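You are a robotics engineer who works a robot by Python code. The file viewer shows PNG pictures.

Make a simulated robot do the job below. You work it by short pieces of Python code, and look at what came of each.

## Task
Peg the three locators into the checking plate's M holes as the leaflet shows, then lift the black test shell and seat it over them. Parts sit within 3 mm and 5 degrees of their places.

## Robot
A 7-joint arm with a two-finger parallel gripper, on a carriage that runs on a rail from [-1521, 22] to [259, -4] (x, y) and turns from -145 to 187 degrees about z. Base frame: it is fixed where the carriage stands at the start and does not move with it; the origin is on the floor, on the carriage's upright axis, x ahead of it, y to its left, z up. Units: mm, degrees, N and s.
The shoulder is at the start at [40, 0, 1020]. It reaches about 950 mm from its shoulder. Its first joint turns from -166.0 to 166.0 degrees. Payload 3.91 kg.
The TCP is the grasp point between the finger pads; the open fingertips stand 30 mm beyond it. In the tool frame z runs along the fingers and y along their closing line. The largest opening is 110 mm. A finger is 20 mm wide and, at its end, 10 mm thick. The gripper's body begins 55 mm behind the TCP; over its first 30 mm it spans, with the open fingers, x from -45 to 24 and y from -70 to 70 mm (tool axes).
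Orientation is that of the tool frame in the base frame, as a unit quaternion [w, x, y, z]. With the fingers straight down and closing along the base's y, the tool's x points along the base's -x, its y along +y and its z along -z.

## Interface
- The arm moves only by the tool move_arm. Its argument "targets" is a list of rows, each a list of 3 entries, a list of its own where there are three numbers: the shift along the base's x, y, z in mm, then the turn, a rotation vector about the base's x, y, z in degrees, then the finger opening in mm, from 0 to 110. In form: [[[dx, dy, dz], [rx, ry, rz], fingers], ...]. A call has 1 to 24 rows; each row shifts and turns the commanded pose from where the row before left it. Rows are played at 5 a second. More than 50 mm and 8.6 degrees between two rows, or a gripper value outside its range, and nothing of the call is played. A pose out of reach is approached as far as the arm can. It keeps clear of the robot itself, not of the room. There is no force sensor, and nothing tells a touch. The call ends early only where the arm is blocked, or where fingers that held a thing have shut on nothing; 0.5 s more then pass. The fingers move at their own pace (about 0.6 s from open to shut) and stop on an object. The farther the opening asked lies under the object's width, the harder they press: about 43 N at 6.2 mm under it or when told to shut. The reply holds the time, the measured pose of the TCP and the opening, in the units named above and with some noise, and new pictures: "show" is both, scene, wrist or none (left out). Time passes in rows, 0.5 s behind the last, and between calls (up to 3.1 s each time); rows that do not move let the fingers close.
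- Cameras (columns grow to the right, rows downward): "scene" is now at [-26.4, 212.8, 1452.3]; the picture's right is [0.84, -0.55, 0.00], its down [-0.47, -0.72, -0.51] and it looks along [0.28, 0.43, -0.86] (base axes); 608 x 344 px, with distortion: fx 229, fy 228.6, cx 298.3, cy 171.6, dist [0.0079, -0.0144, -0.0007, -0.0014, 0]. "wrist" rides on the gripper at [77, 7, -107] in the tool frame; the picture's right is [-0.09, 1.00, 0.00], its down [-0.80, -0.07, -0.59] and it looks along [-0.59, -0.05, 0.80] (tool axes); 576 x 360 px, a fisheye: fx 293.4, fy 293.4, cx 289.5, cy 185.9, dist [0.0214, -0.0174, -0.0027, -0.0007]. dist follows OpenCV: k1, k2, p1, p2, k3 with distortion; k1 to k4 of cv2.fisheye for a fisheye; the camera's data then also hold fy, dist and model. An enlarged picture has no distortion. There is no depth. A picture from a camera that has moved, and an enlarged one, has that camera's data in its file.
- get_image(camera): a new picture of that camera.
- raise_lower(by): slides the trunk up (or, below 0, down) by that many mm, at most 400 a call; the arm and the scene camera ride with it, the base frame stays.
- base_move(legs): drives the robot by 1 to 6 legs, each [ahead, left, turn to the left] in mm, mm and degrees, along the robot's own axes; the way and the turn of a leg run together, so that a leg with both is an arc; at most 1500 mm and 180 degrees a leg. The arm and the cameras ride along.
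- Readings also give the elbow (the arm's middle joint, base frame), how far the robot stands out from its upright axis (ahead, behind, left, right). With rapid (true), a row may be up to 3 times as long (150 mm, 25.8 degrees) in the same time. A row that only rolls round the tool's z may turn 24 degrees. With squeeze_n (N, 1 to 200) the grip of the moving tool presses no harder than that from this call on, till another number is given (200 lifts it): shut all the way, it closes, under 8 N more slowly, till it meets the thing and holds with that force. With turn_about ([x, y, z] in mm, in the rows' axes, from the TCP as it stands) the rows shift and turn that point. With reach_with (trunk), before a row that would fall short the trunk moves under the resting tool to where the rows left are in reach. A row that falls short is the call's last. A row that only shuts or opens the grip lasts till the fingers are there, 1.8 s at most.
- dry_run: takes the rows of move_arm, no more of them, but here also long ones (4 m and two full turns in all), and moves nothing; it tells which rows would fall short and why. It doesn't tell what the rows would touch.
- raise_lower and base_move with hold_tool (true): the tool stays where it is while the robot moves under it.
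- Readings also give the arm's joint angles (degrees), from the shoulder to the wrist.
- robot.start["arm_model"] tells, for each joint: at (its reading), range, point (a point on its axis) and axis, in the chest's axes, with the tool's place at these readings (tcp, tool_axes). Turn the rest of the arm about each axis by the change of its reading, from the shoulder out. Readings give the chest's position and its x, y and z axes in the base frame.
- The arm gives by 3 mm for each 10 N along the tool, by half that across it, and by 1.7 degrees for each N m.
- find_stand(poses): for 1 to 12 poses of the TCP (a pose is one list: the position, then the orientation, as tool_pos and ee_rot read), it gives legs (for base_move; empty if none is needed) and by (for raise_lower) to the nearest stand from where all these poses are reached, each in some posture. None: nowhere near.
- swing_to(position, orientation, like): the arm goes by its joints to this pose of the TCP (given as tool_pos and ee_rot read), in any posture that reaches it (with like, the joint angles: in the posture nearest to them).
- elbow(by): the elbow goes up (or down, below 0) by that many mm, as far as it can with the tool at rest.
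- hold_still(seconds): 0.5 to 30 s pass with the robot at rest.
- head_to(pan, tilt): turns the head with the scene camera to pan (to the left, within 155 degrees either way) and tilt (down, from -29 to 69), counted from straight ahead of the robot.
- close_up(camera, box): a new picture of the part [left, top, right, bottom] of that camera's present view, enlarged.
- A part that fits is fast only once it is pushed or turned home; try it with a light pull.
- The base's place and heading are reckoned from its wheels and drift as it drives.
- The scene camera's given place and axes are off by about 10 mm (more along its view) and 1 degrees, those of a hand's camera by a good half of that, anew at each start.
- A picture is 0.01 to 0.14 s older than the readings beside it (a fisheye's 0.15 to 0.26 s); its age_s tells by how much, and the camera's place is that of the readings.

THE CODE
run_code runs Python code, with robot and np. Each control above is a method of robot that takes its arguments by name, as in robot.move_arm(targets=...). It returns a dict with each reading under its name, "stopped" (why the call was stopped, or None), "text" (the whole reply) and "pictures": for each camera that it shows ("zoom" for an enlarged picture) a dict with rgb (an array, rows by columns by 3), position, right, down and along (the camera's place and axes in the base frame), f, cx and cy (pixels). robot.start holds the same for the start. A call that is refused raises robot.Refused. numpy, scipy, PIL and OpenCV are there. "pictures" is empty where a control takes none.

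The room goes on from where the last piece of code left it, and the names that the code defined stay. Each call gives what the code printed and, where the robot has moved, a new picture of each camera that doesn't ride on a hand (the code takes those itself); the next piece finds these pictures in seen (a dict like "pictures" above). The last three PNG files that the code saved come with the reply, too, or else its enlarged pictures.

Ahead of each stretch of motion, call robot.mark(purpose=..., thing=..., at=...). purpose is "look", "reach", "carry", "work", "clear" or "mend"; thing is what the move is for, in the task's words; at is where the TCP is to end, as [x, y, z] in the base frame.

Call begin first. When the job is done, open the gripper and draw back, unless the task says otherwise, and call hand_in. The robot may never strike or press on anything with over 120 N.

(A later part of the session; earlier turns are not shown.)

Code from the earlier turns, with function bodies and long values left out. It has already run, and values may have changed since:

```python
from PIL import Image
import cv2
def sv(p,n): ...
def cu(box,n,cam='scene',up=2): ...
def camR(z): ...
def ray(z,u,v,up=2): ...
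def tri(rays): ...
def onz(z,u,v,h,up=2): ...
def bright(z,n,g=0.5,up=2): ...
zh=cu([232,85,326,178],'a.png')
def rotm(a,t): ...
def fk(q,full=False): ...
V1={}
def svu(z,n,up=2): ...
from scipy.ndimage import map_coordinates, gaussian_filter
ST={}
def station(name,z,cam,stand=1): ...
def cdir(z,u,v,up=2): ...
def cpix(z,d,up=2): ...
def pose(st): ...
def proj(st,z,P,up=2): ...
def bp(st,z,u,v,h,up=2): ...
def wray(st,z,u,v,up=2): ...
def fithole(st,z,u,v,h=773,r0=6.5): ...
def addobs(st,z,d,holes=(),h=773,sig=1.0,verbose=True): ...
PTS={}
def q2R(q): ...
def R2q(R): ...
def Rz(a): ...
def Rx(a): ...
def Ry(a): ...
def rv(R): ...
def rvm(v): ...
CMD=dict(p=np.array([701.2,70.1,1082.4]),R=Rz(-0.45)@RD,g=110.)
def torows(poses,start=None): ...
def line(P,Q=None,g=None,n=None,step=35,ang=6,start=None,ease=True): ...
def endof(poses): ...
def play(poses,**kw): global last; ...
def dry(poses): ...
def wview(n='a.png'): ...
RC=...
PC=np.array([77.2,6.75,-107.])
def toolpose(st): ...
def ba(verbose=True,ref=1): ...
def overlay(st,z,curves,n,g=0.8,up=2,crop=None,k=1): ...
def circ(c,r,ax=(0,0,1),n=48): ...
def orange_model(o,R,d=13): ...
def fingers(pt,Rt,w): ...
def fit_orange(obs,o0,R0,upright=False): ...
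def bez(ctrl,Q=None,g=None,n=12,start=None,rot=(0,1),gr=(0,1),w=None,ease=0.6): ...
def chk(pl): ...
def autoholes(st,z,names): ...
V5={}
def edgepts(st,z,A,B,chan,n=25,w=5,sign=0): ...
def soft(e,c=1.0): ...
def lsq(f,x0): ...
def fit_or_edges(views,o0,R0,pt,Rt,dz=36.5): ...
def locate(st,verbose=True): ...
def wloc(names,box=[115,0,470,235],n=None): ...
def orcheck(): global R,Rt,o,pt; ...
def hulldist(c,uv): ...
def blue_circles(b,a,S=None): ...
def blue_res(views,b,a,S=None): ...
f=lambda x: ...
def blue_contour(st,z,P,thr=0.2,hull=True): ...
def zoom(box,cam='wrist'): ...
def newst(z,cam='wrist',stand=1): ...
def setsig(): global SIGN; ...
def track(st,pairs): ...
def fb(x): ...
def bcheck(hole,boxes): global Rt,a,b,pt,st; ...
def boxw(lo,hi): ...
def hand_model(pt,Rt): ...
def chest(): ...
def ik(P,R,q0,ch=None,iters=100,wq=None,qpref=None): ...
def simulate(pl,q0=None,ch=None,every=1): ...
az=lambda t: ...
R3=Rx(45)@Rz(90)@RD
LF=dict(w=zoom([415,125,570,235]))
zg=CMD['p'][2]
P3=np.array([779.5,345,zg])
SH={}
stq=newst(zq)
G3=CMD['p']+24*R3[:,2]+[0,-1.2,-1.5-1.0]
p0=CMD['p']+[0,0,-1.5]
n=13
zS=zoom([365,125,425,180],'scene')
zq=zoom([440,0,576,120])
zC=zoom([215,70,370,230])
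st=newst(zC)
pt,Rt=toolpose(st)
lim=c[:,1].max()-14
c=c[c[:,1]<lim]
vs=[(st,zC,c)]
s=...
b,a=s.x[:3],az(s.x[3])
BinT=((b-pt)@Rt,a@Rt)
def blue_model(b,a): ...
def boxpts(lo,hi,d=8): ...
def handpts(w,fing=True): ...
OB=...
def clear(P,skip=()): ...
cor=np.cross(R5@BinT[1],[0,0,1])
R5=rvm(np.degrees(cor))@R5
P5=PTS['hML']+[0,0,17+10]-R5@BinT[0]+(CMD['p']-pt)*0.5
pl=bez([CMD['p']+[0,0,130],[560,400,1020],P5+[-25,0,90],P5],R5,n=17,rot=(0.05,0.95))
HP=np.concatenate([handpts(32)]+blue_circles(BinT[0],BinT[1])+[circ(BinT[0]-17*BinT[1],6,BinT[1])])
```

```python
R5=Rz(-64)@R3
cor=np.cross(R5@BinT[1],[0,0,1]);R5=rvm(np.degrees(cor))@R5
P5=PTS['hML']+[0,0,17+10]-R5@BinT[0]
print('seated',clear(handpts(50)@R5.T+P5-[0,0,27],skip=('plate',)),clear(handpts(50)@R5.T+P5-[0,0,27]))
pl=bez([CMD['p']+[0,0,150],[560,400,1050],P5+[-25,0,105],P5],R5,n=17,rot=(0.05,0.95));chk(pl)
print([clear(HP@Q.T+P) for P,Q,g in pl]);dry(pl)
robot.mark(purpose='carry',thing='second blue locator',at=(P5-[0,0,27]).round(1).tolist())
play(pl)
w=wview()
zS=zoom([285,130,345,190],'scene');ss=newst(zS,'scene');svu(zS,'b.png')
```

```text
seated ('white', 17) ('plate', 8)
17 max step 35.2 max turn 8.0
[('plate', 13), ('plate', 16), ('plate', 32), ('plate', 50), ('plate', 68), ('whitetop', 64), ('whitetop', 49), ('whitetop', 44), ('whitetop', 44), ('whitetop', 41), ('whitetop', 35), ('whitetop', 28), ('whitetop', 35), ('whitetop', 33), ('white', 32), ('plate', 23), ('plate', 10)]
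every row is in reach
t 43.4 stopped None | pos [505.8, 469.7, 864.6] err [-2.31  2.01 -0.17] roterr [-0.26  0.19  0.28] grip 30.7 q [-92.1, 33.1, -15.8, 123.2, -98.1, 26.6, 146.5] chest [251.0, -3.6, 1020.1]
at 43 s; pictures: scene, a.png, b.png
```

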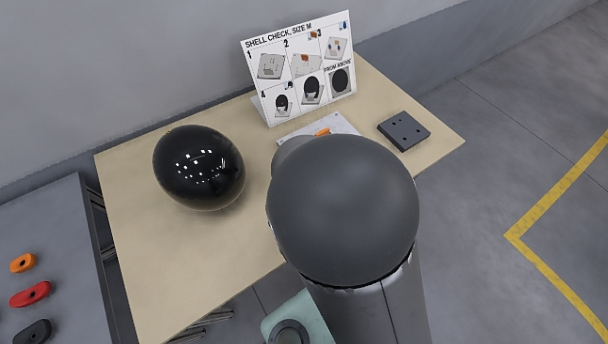

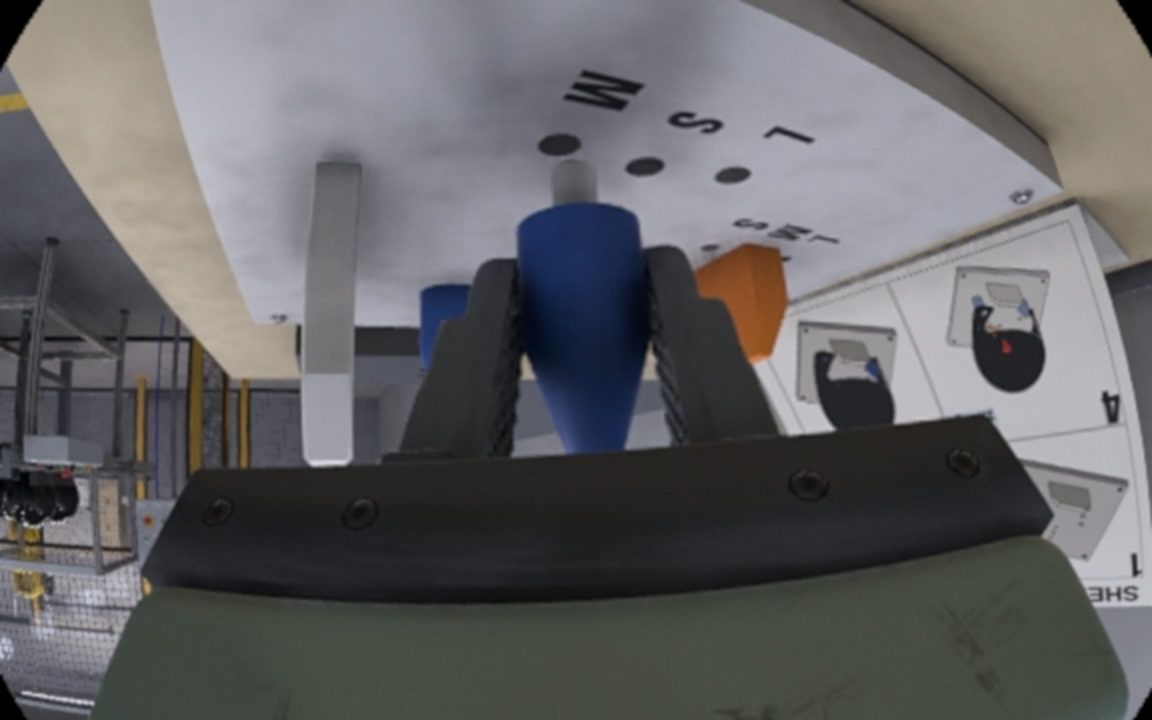

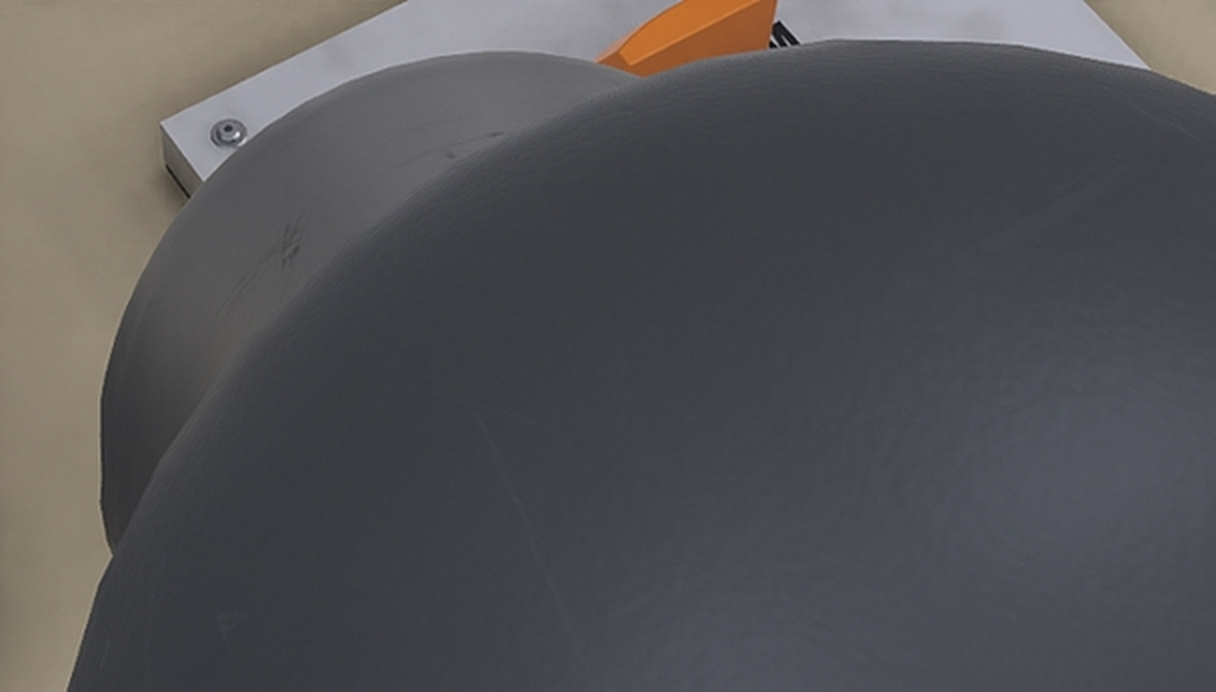

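```python
zA=zoom([250,20,390,130]);st=newst(zA);svu(zA,'a.png')
zB=zoom([480,50,550,120]);svu(zB,'b.png',1)
zD=zoom([110,130,170,190]);svu(zD,'c.png',1)
track(st,[(zA,['hML','hSL','hLL'])])
print(proj(st,zB,PTS['cBL'],1),proj(st,zD,PTS['cFR'],1),proj(st,zD,PTS['atFL'],1),proj(st,zD,PTS['aFL'],1))
```

```text
w31 corr [-2.3  -1.05  1.1   0.09  0.    0.52] rms 0.15
['hML 6.19', 'hSL 6.19', 'hLL 6.20']
[334.01 355.41] [176.07 313.8 ] [372.12 319.16] [369.66 439.22]
at 43 s; pictures: a.png, b.png, c.png
```

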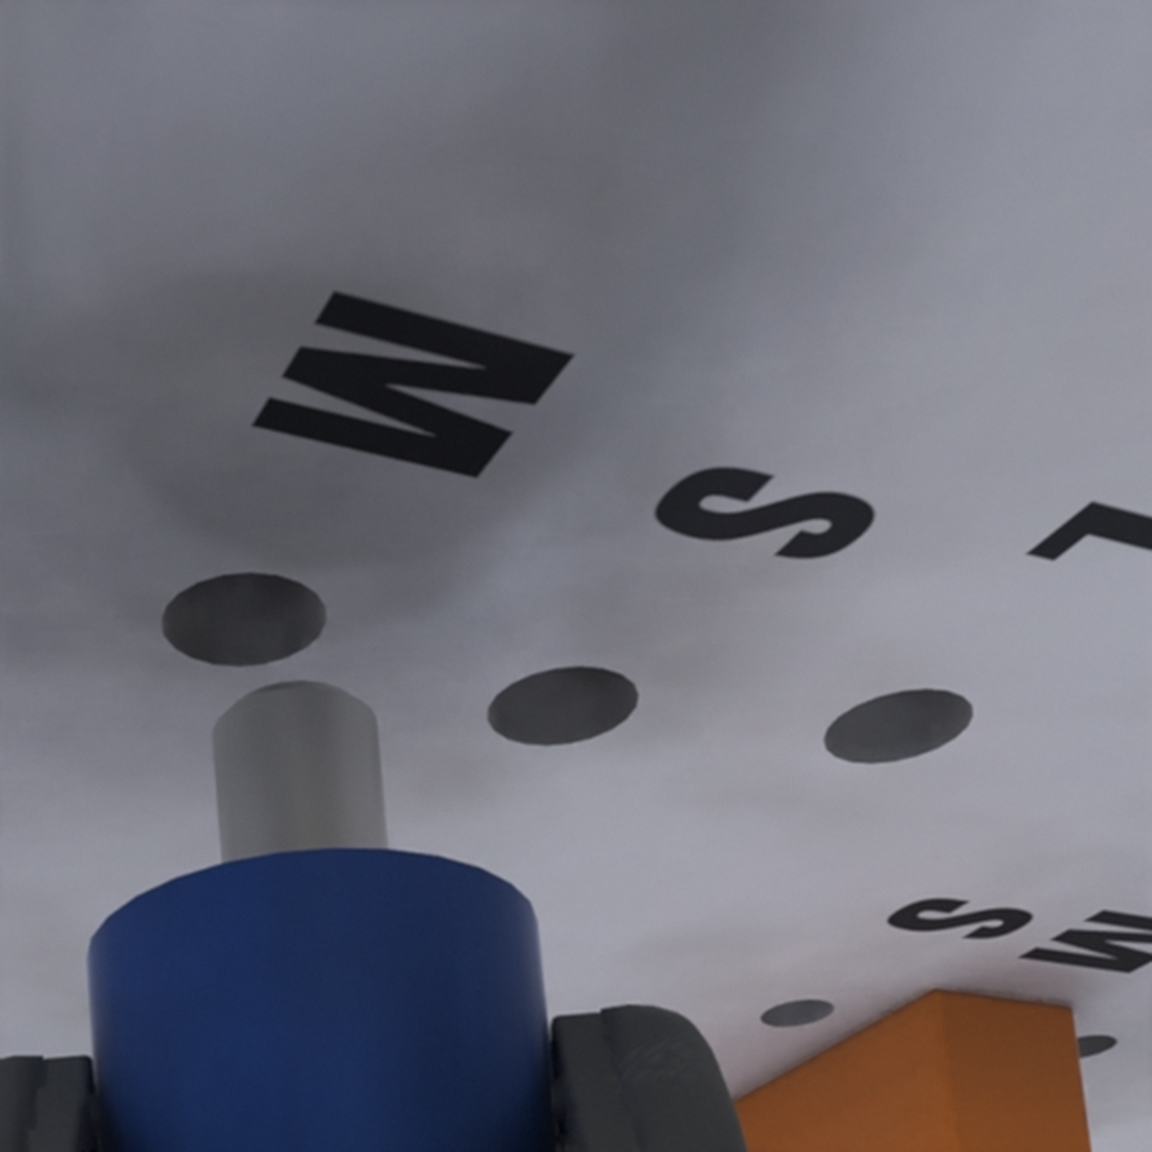

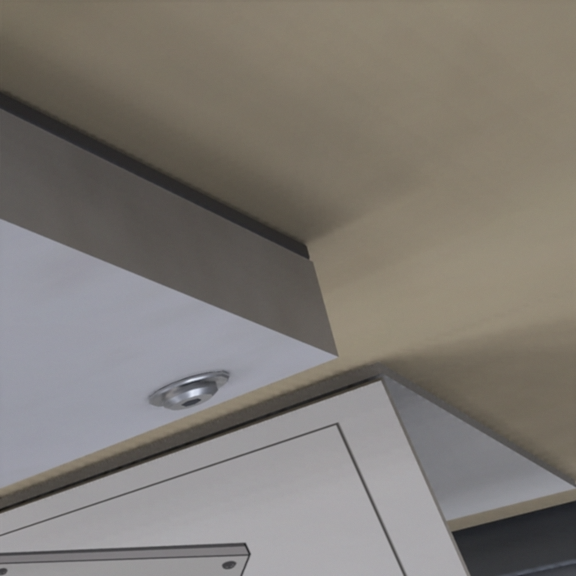

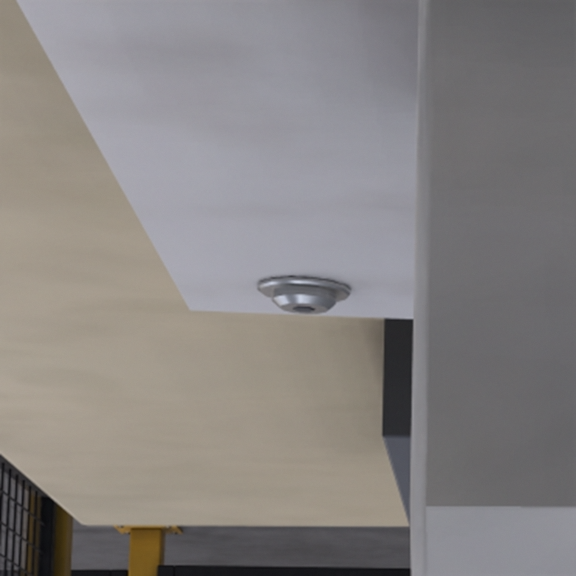

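```python
track(st,[(zA,['hML','hSL','hLL','hSs'])])
addobs(st,zB,dict(cBL=(2*338+.5,2*355+.5)));addobs(st,zD,dict(cFR=(2*188+.5,2*310+.5),aFL=(2*383+.5,2*435.5+.5)));locate(st)
pt,Rt=toolpose(st);b=pt+Rt@BinT[0];a=Rt@BinT[1];print(pt,np.degrees(a[:2]),'off',PTS['hML']-(b-17*a))
overlay(st,zA,blue_circles(b,a,np.array([16,30,60,6.5]))+[(circ(b-16.5*a,6,a),1)]+[(circ(PTS[k],6.2),2) for k in('hML','hSL','hLL')],'a.png',crop=(40,540,680,1100),k=2)
# widths
def sil_r(st,z,b,a,u,v):
    p,d=wray(st,z,u,v);n=np.cross(d,a);n/=np.linalg.norm(n);return n@(b-p)
g=gaussian_filter(np.asarray(zA['rgb']).astype(float).mean(2),0.6)
def rowedge(g,v,u,w=8):
    v1=int(v/2);s_=np.linspace(u/2-w/2,u/2+w/2,161);I=map_coordinates(g,[np.full_like(s_,v1),s_],order=3);return s_[np.argmax(np.abs(np.gradient(I)))]*2+.5,v1*2+.5
for v,u1,u2 in ((800,217,383),(830,220,386),(990,89,543),(1005,90,545)):
    r1=sil_r(st,zA,b,a,*rowedge(g,v,u1));r2=sil_r(st,zA,b,a,*rowedge(g,v,u2));print(v,r1,r2,abs(r1-r2))
```

```text
w31 corr [-2.84 -0.6   1.45 -0.02  0.01  0.33] rms 0.17
['hML 6.20', 'hSL 6.20', 'hLL 6.19', 'hSs 4.18']
w31 corr [-3.31 -0.28  1.55 -0.09 -0.05  0.2 ] rms 0.65
[502.4  469.01 866.19] [-0.02  0.39] off [  5.74  -1.06 -11.38]
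800 -6.043962409369927 5.9185968206758535 11.96255923004578
830 -6.005650612152938 5.913379390576495 11.919030002729432
990 -15.95625044665184 15.997542470255171 31.953792916907013
1005 -15.956595260204834 16.02389422364133 31.980489483846164
at 43 s; pictures: a.png
```

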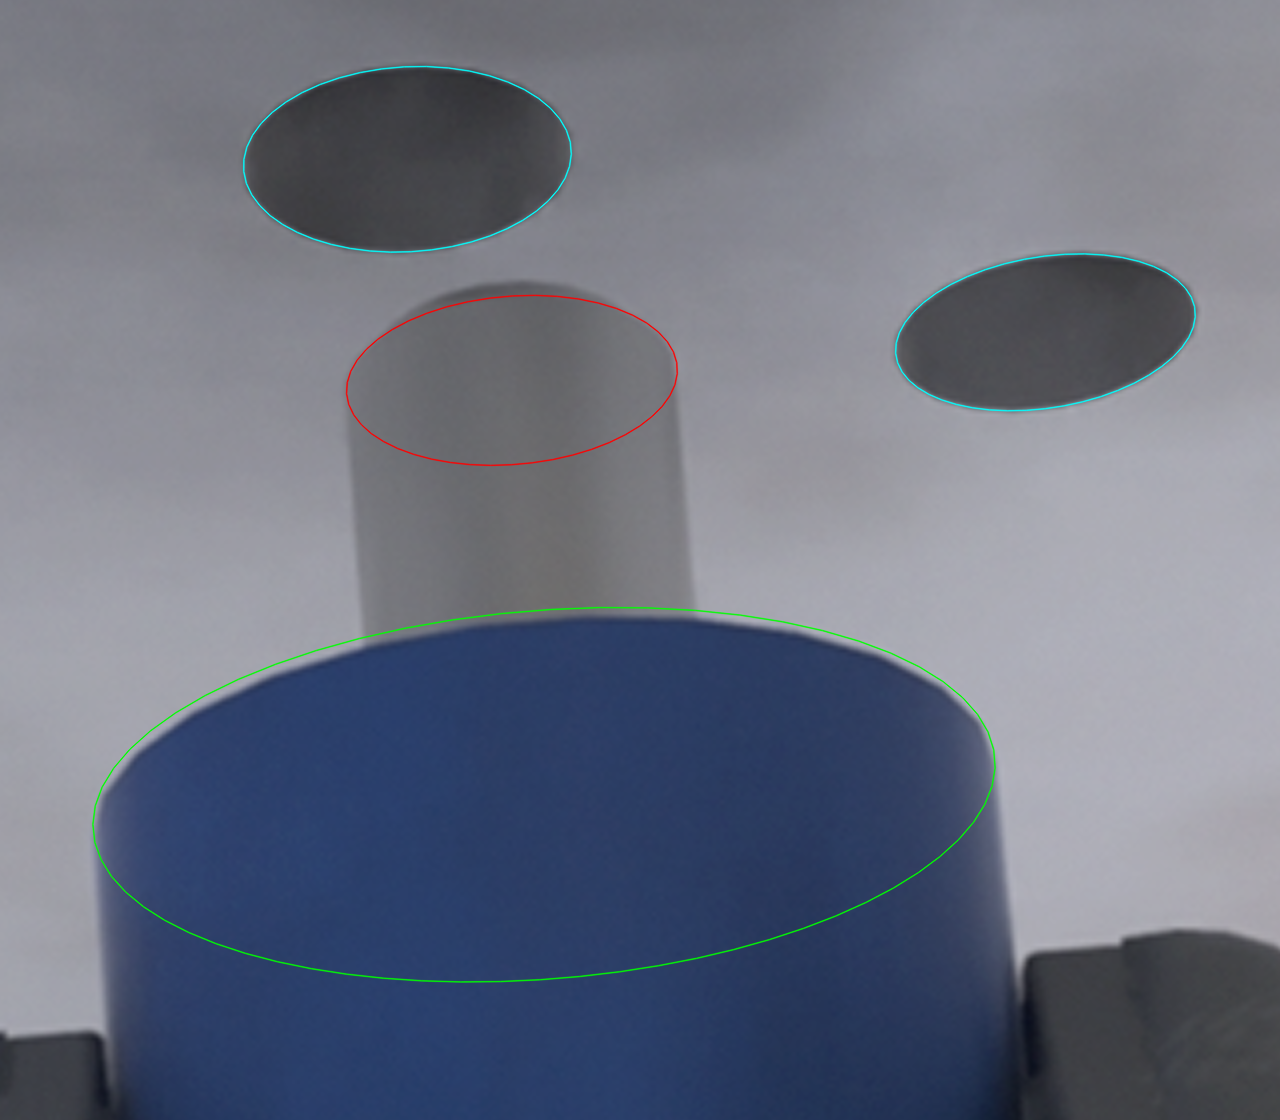

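```python
BinT=(BinT[0]+0.4*BinT[1],BinT[1])
def bcheck2():
    global pt,Rt,b,a,st,zA
    zA=zoom([245,35,400,150]);st=newst(zA);ST[st]['p']=ST[st]['p']+[-3,-0.5,1.4];track(st,[(zA,['hSL','hLL','hSs','hML'])])
    pt,Rt=toolpose(st);b=pt+Rt@BinT[0];a=Rt@BinT[1];off=PTS['hML']-(b-18*a);print('tool',pt,'axis',np.degrees(a[:2]),'off',off)
    overlay(st,zA,blue_circles(b,a,np.array([16,30,60,6.5]))+[(circ(b-17*a,6,a),1)]+[(circ(PTS[k],6.2),2) for k in('hML','hSL','hLL')],'a.png');return off
robot.mark(purpose='work',thing='second blue locator',at=(P5-[0,0,27]).round(1).tolist())
play(line(CMD['p']+[5.5,-1.0,-8],n=2))
off=bcheck2()
```

```text
t 44.1 stopped None | pos [511.3, 468.3, 858.5] err [-2.31  1.61  1.73] roterr [-0.44  0.04  0.19] grip 30.7 q [-91.1, 34.2, -15.7, 123.1, -101.1, 26.2, 149.0] chest [250.9, -3.5, 1020.0]
w32 corr [ 0.26  0.11 -1.49  0.03 -0.05  0.19] rms 0.1
['hSL 6.20', 'hLL 6.19', 'hSs 4.17', 'hML 6.17']
tool [509.4  467.52 856.95] axis [0.05 0.34] off [-1.19  0.38 -1.52]
at 44 s; pictures: scene, a.png
```

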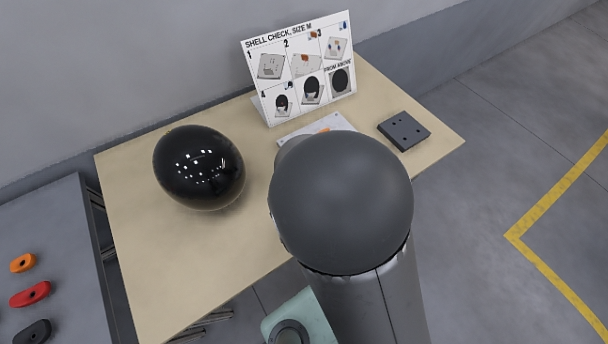

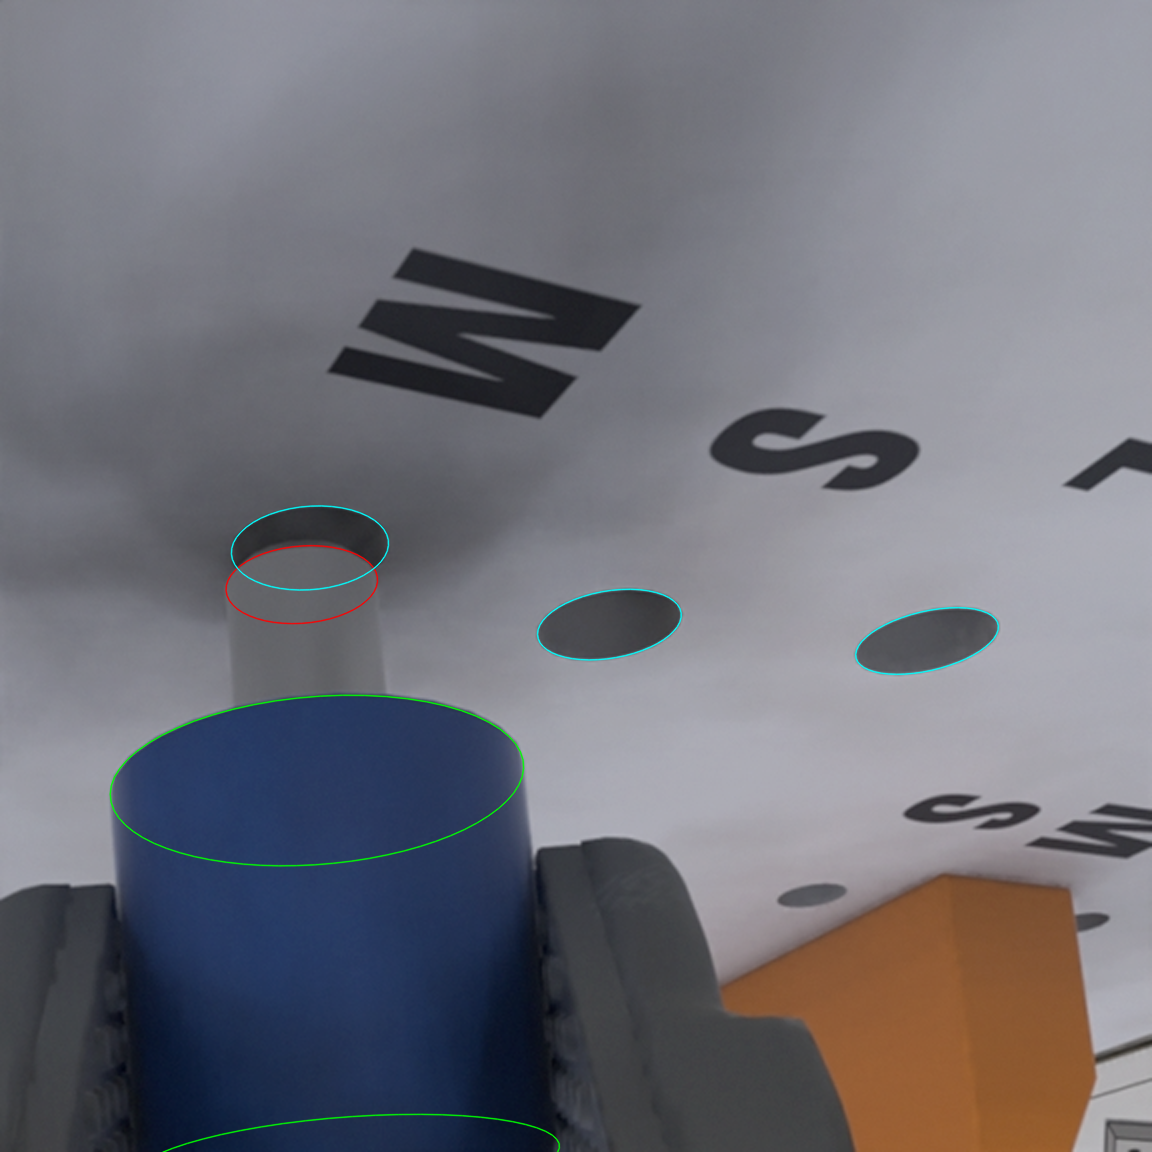

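```python
off=bcheck2()
p0=CMD['p']+[off[0]*.7,off[1]*.8,-0.7]
play([(p0,CMD['R'],22)]+[(p0+[0,0,-k],CMD['R'],22) for k in (3,7)])
off=bcheck2()
if off[2]>4.5:
    play(line(CMD['p']+[0,0,-(18-off[2])-5.5],n=4))
    off=bcheck2()
```

```text
w33 corr [ 0.33  0.09 -1.56  0.07 -0.03  0.19] rms 0.14
['hSL 6.20', 'hLL 6.20', 'hSs 4.18', 'hML 6.22']
tool [509.47 467.51 856.88] axis [0.06 0.3 ] off [-1.24  0.34 -1.45]
t 45.0 stopped None | pos [510.9, 468.9, 848.9] err [-1.84  1.93 -0.17] roterr [0.12 0.16 0.3 ] grip 30.7 q [-90.7, 35.2, -15.0, 123.3, -103.9, 26.7, 152.6] chest [250.7, -3.7, 1020.0]
w34 corr [ 1.48  0.37 -1.86  0.04 -0.04  0.13] rms 0.21
['hSL 6.20', 'hLL 6.20', 'hSs 4.18', 'hML 6.76 BAD']
tool [508.49 467.69 848.47] axis [ 0.11 -0.1 ] off [-0.22 -0.21  6.92]
t 46.0 stopped None | pos [509.6, 468.2, 838.9] err [-3.14  1.23  6.41] roterr [ 0.34 -0.15  0.23] grip 30.7 q [-90.0, 36.8, -14.1, 123.2, -106.8, 27.7, 156.0] chest [251.3, -5.7, 1020.2]
Traceback (most recent call last):
  File "code30", line 10, in locate
    s=lsq(f,np.zeros(6));POSE[st]=(p0+s.x[:3],rvm(s.x[3:])@R0)
  File "code28", line 4, in lsq
    x0=np.array(x0,float);s=least_squares(lambda y:f(y-100+x0),np.full(len(x0),100.),method='lm');s.x=s.x-100+x0;return s
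                            ~~~~~~~~~~~~~^^^^^^^^^^^^^^^^^^^^^^^^^^^^^^^^^^^^^^^^^^^^^^^^^^^^^^^^
  File "code28", line 4, in <lambda>
    x0=np.array(x0,float);s=least_squares(lambda y:f(y-100+x0),np.full(len(x0),100.),method='lm');s.x=s.x-100+x0;return s
                                                   ~^^^^^^^^^^
  File "code30", line 8, in f
    d=(P-p0-x[:3])@(rvm(x[3:])@R0);d/=np.linalg.norm(d,axis=1)[:,None]
       ~^~~
ValueError: operands could not be broadcast together with shapes (0,) (3,)
at 46 s; pictures: scene, a.png
```

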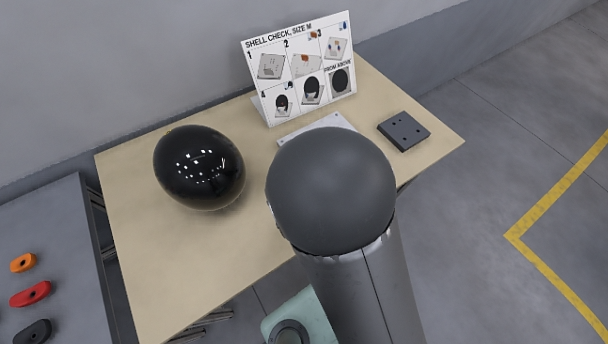

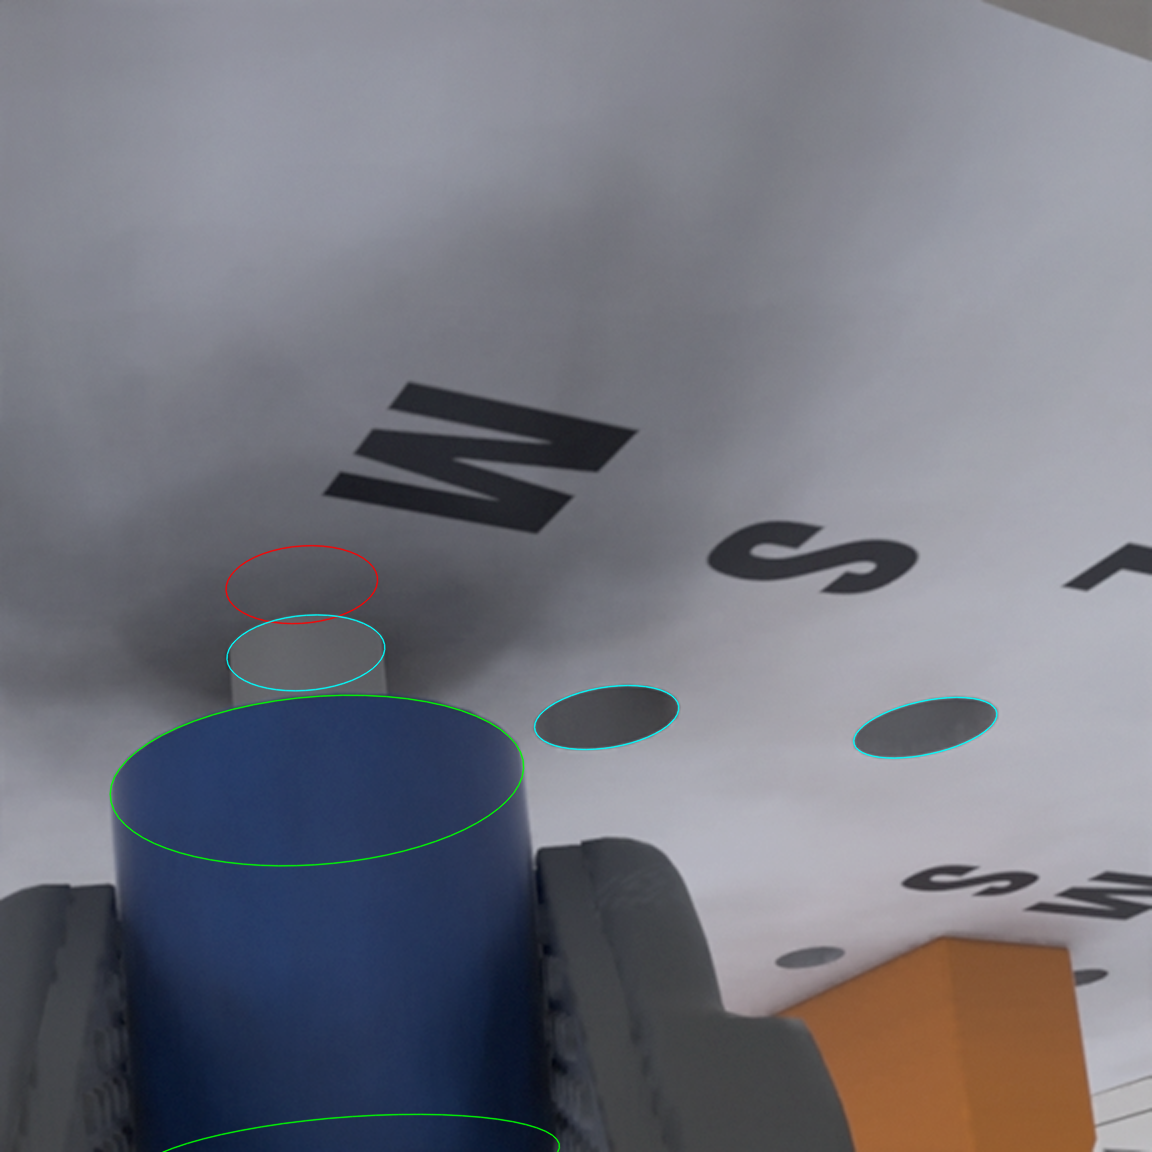

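```python
zA=zoom([235,60,400,170]);st=newst(zA);svu(zA,'a.png')
pt,Rt=toolpose(st);print(pt);ST[st]['p']=ST[st]['p']+np.array([508.3,467.5,837.5])-pt
track(st,[(zA,['hSL','hLL','hSs'])])
pt,Rt=toolpose(st);b=pt+Rt@BinT[0];a=Rt@BinT[1];print(pt,np.degrees(a[:2]),b-PTS['hML'])
LF['st2']=st;LF['w4']=zoom([465,122,540,205]);LF['w5']=zoom([390,150,460,220]);bright(LF['w4'],'b.png',0.6);bright(LF['w5'],'c.png',0.6)
```

```text
[510.79 468.06 839.89]
w36 corr [ 0.15  0.14 -0.09 -0.1  -0.02  0.08] rms 0.07
['hSL 6.21', 'hLL 6.22', 'hSs 4.59 BAD']
[508.39 467.75 837.35] [-0.25 -0.28] [0.39 0.32 0.09]
at 46 s; pictures: a.png, b.png, c.png
```

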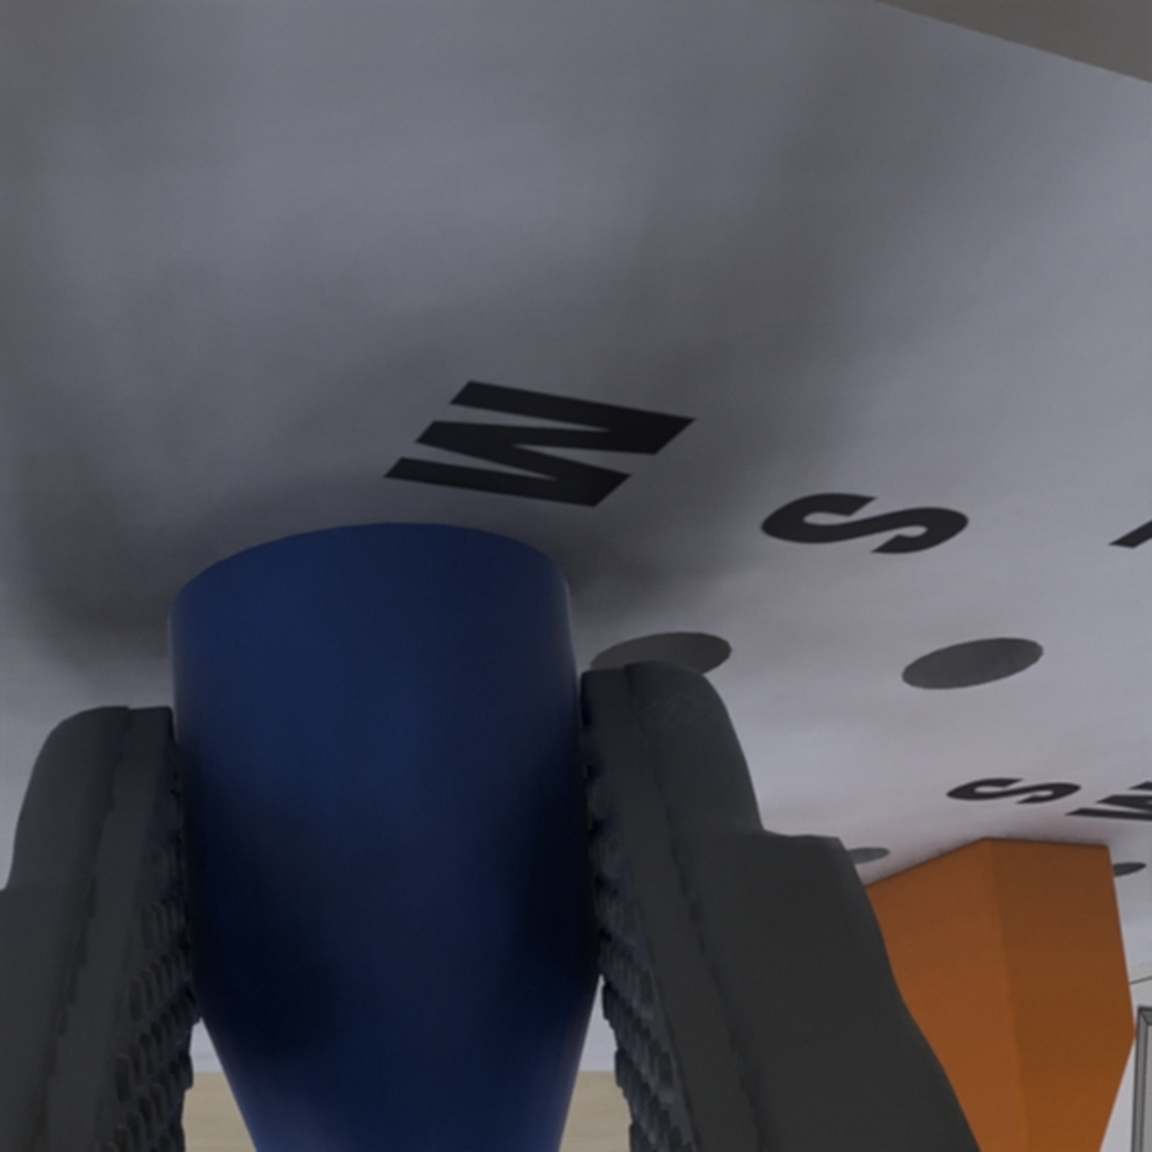

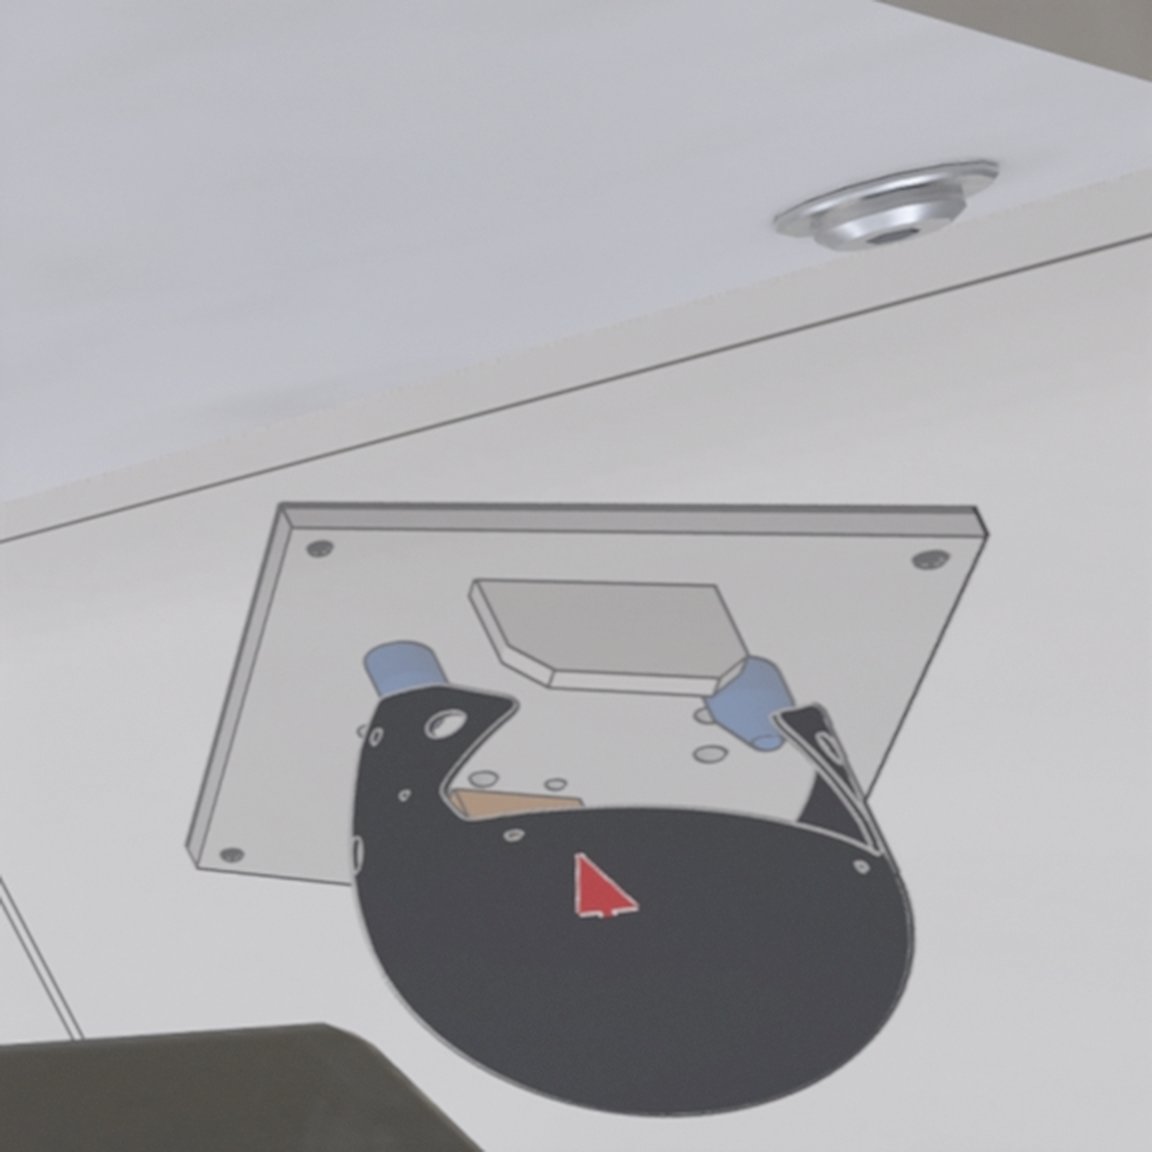

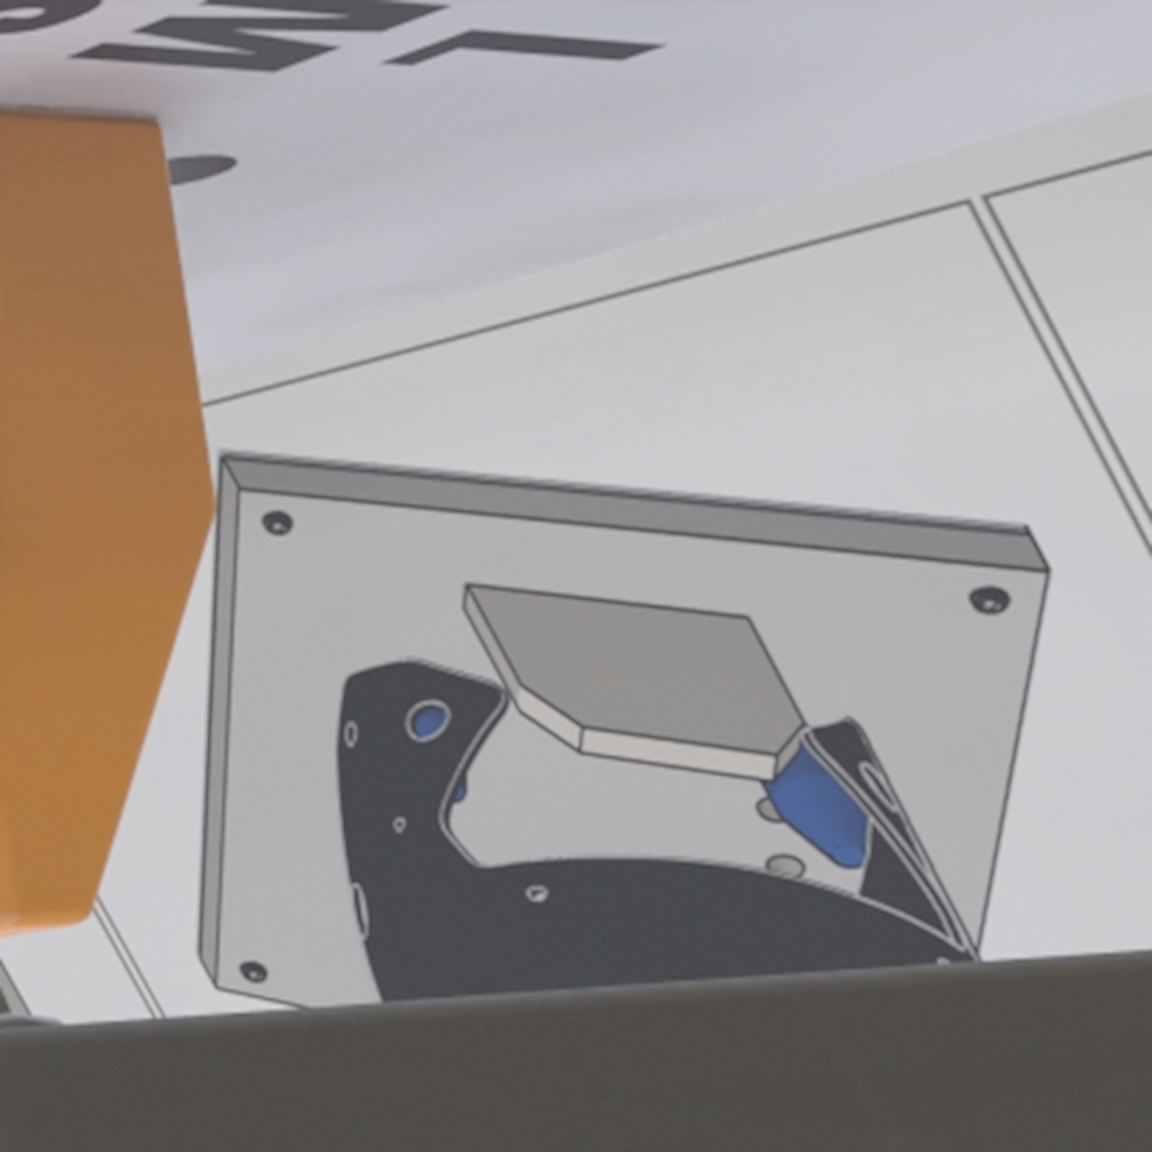

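```python
LF['s5']=zoom([296,74,330,108],'scene');LF['s6']=zoom([323,64,357,102],'scene');LF['ss']=newst(LF['s5'],'scene')
def bright_crop(z,n,crop,k,g=0.6):
    a=((np.asarray(z['rgb'])/255.)**g*255).astype(np.uint8);im=cv2.resize(a,None,fx=k,fy=k,interpolation=cv2.INTER_CUBIC);Image.fromarray(im[crop[1]:crop[3],crop[0]:crop[2]]).save(n)
bright_crop(LF['s5'],'a.png',(400,0,1450,1038),3);bright_crop(LF['s6'],'b.png',(400,0,1450,1038),3)
bright(V5['sh'],'c.png',0.5)
print('sticker',tri([wray('s0',zh,439,82),wray('s1',V1['shell'],384,99)]))
```

```text
sticker (array([171.78, 708.63, 997.73]), [np.float64(0.15558425208557555), np.float64(0.15558425208557505)])
at 46 s; pictures: a.png, b.png, c.png
```

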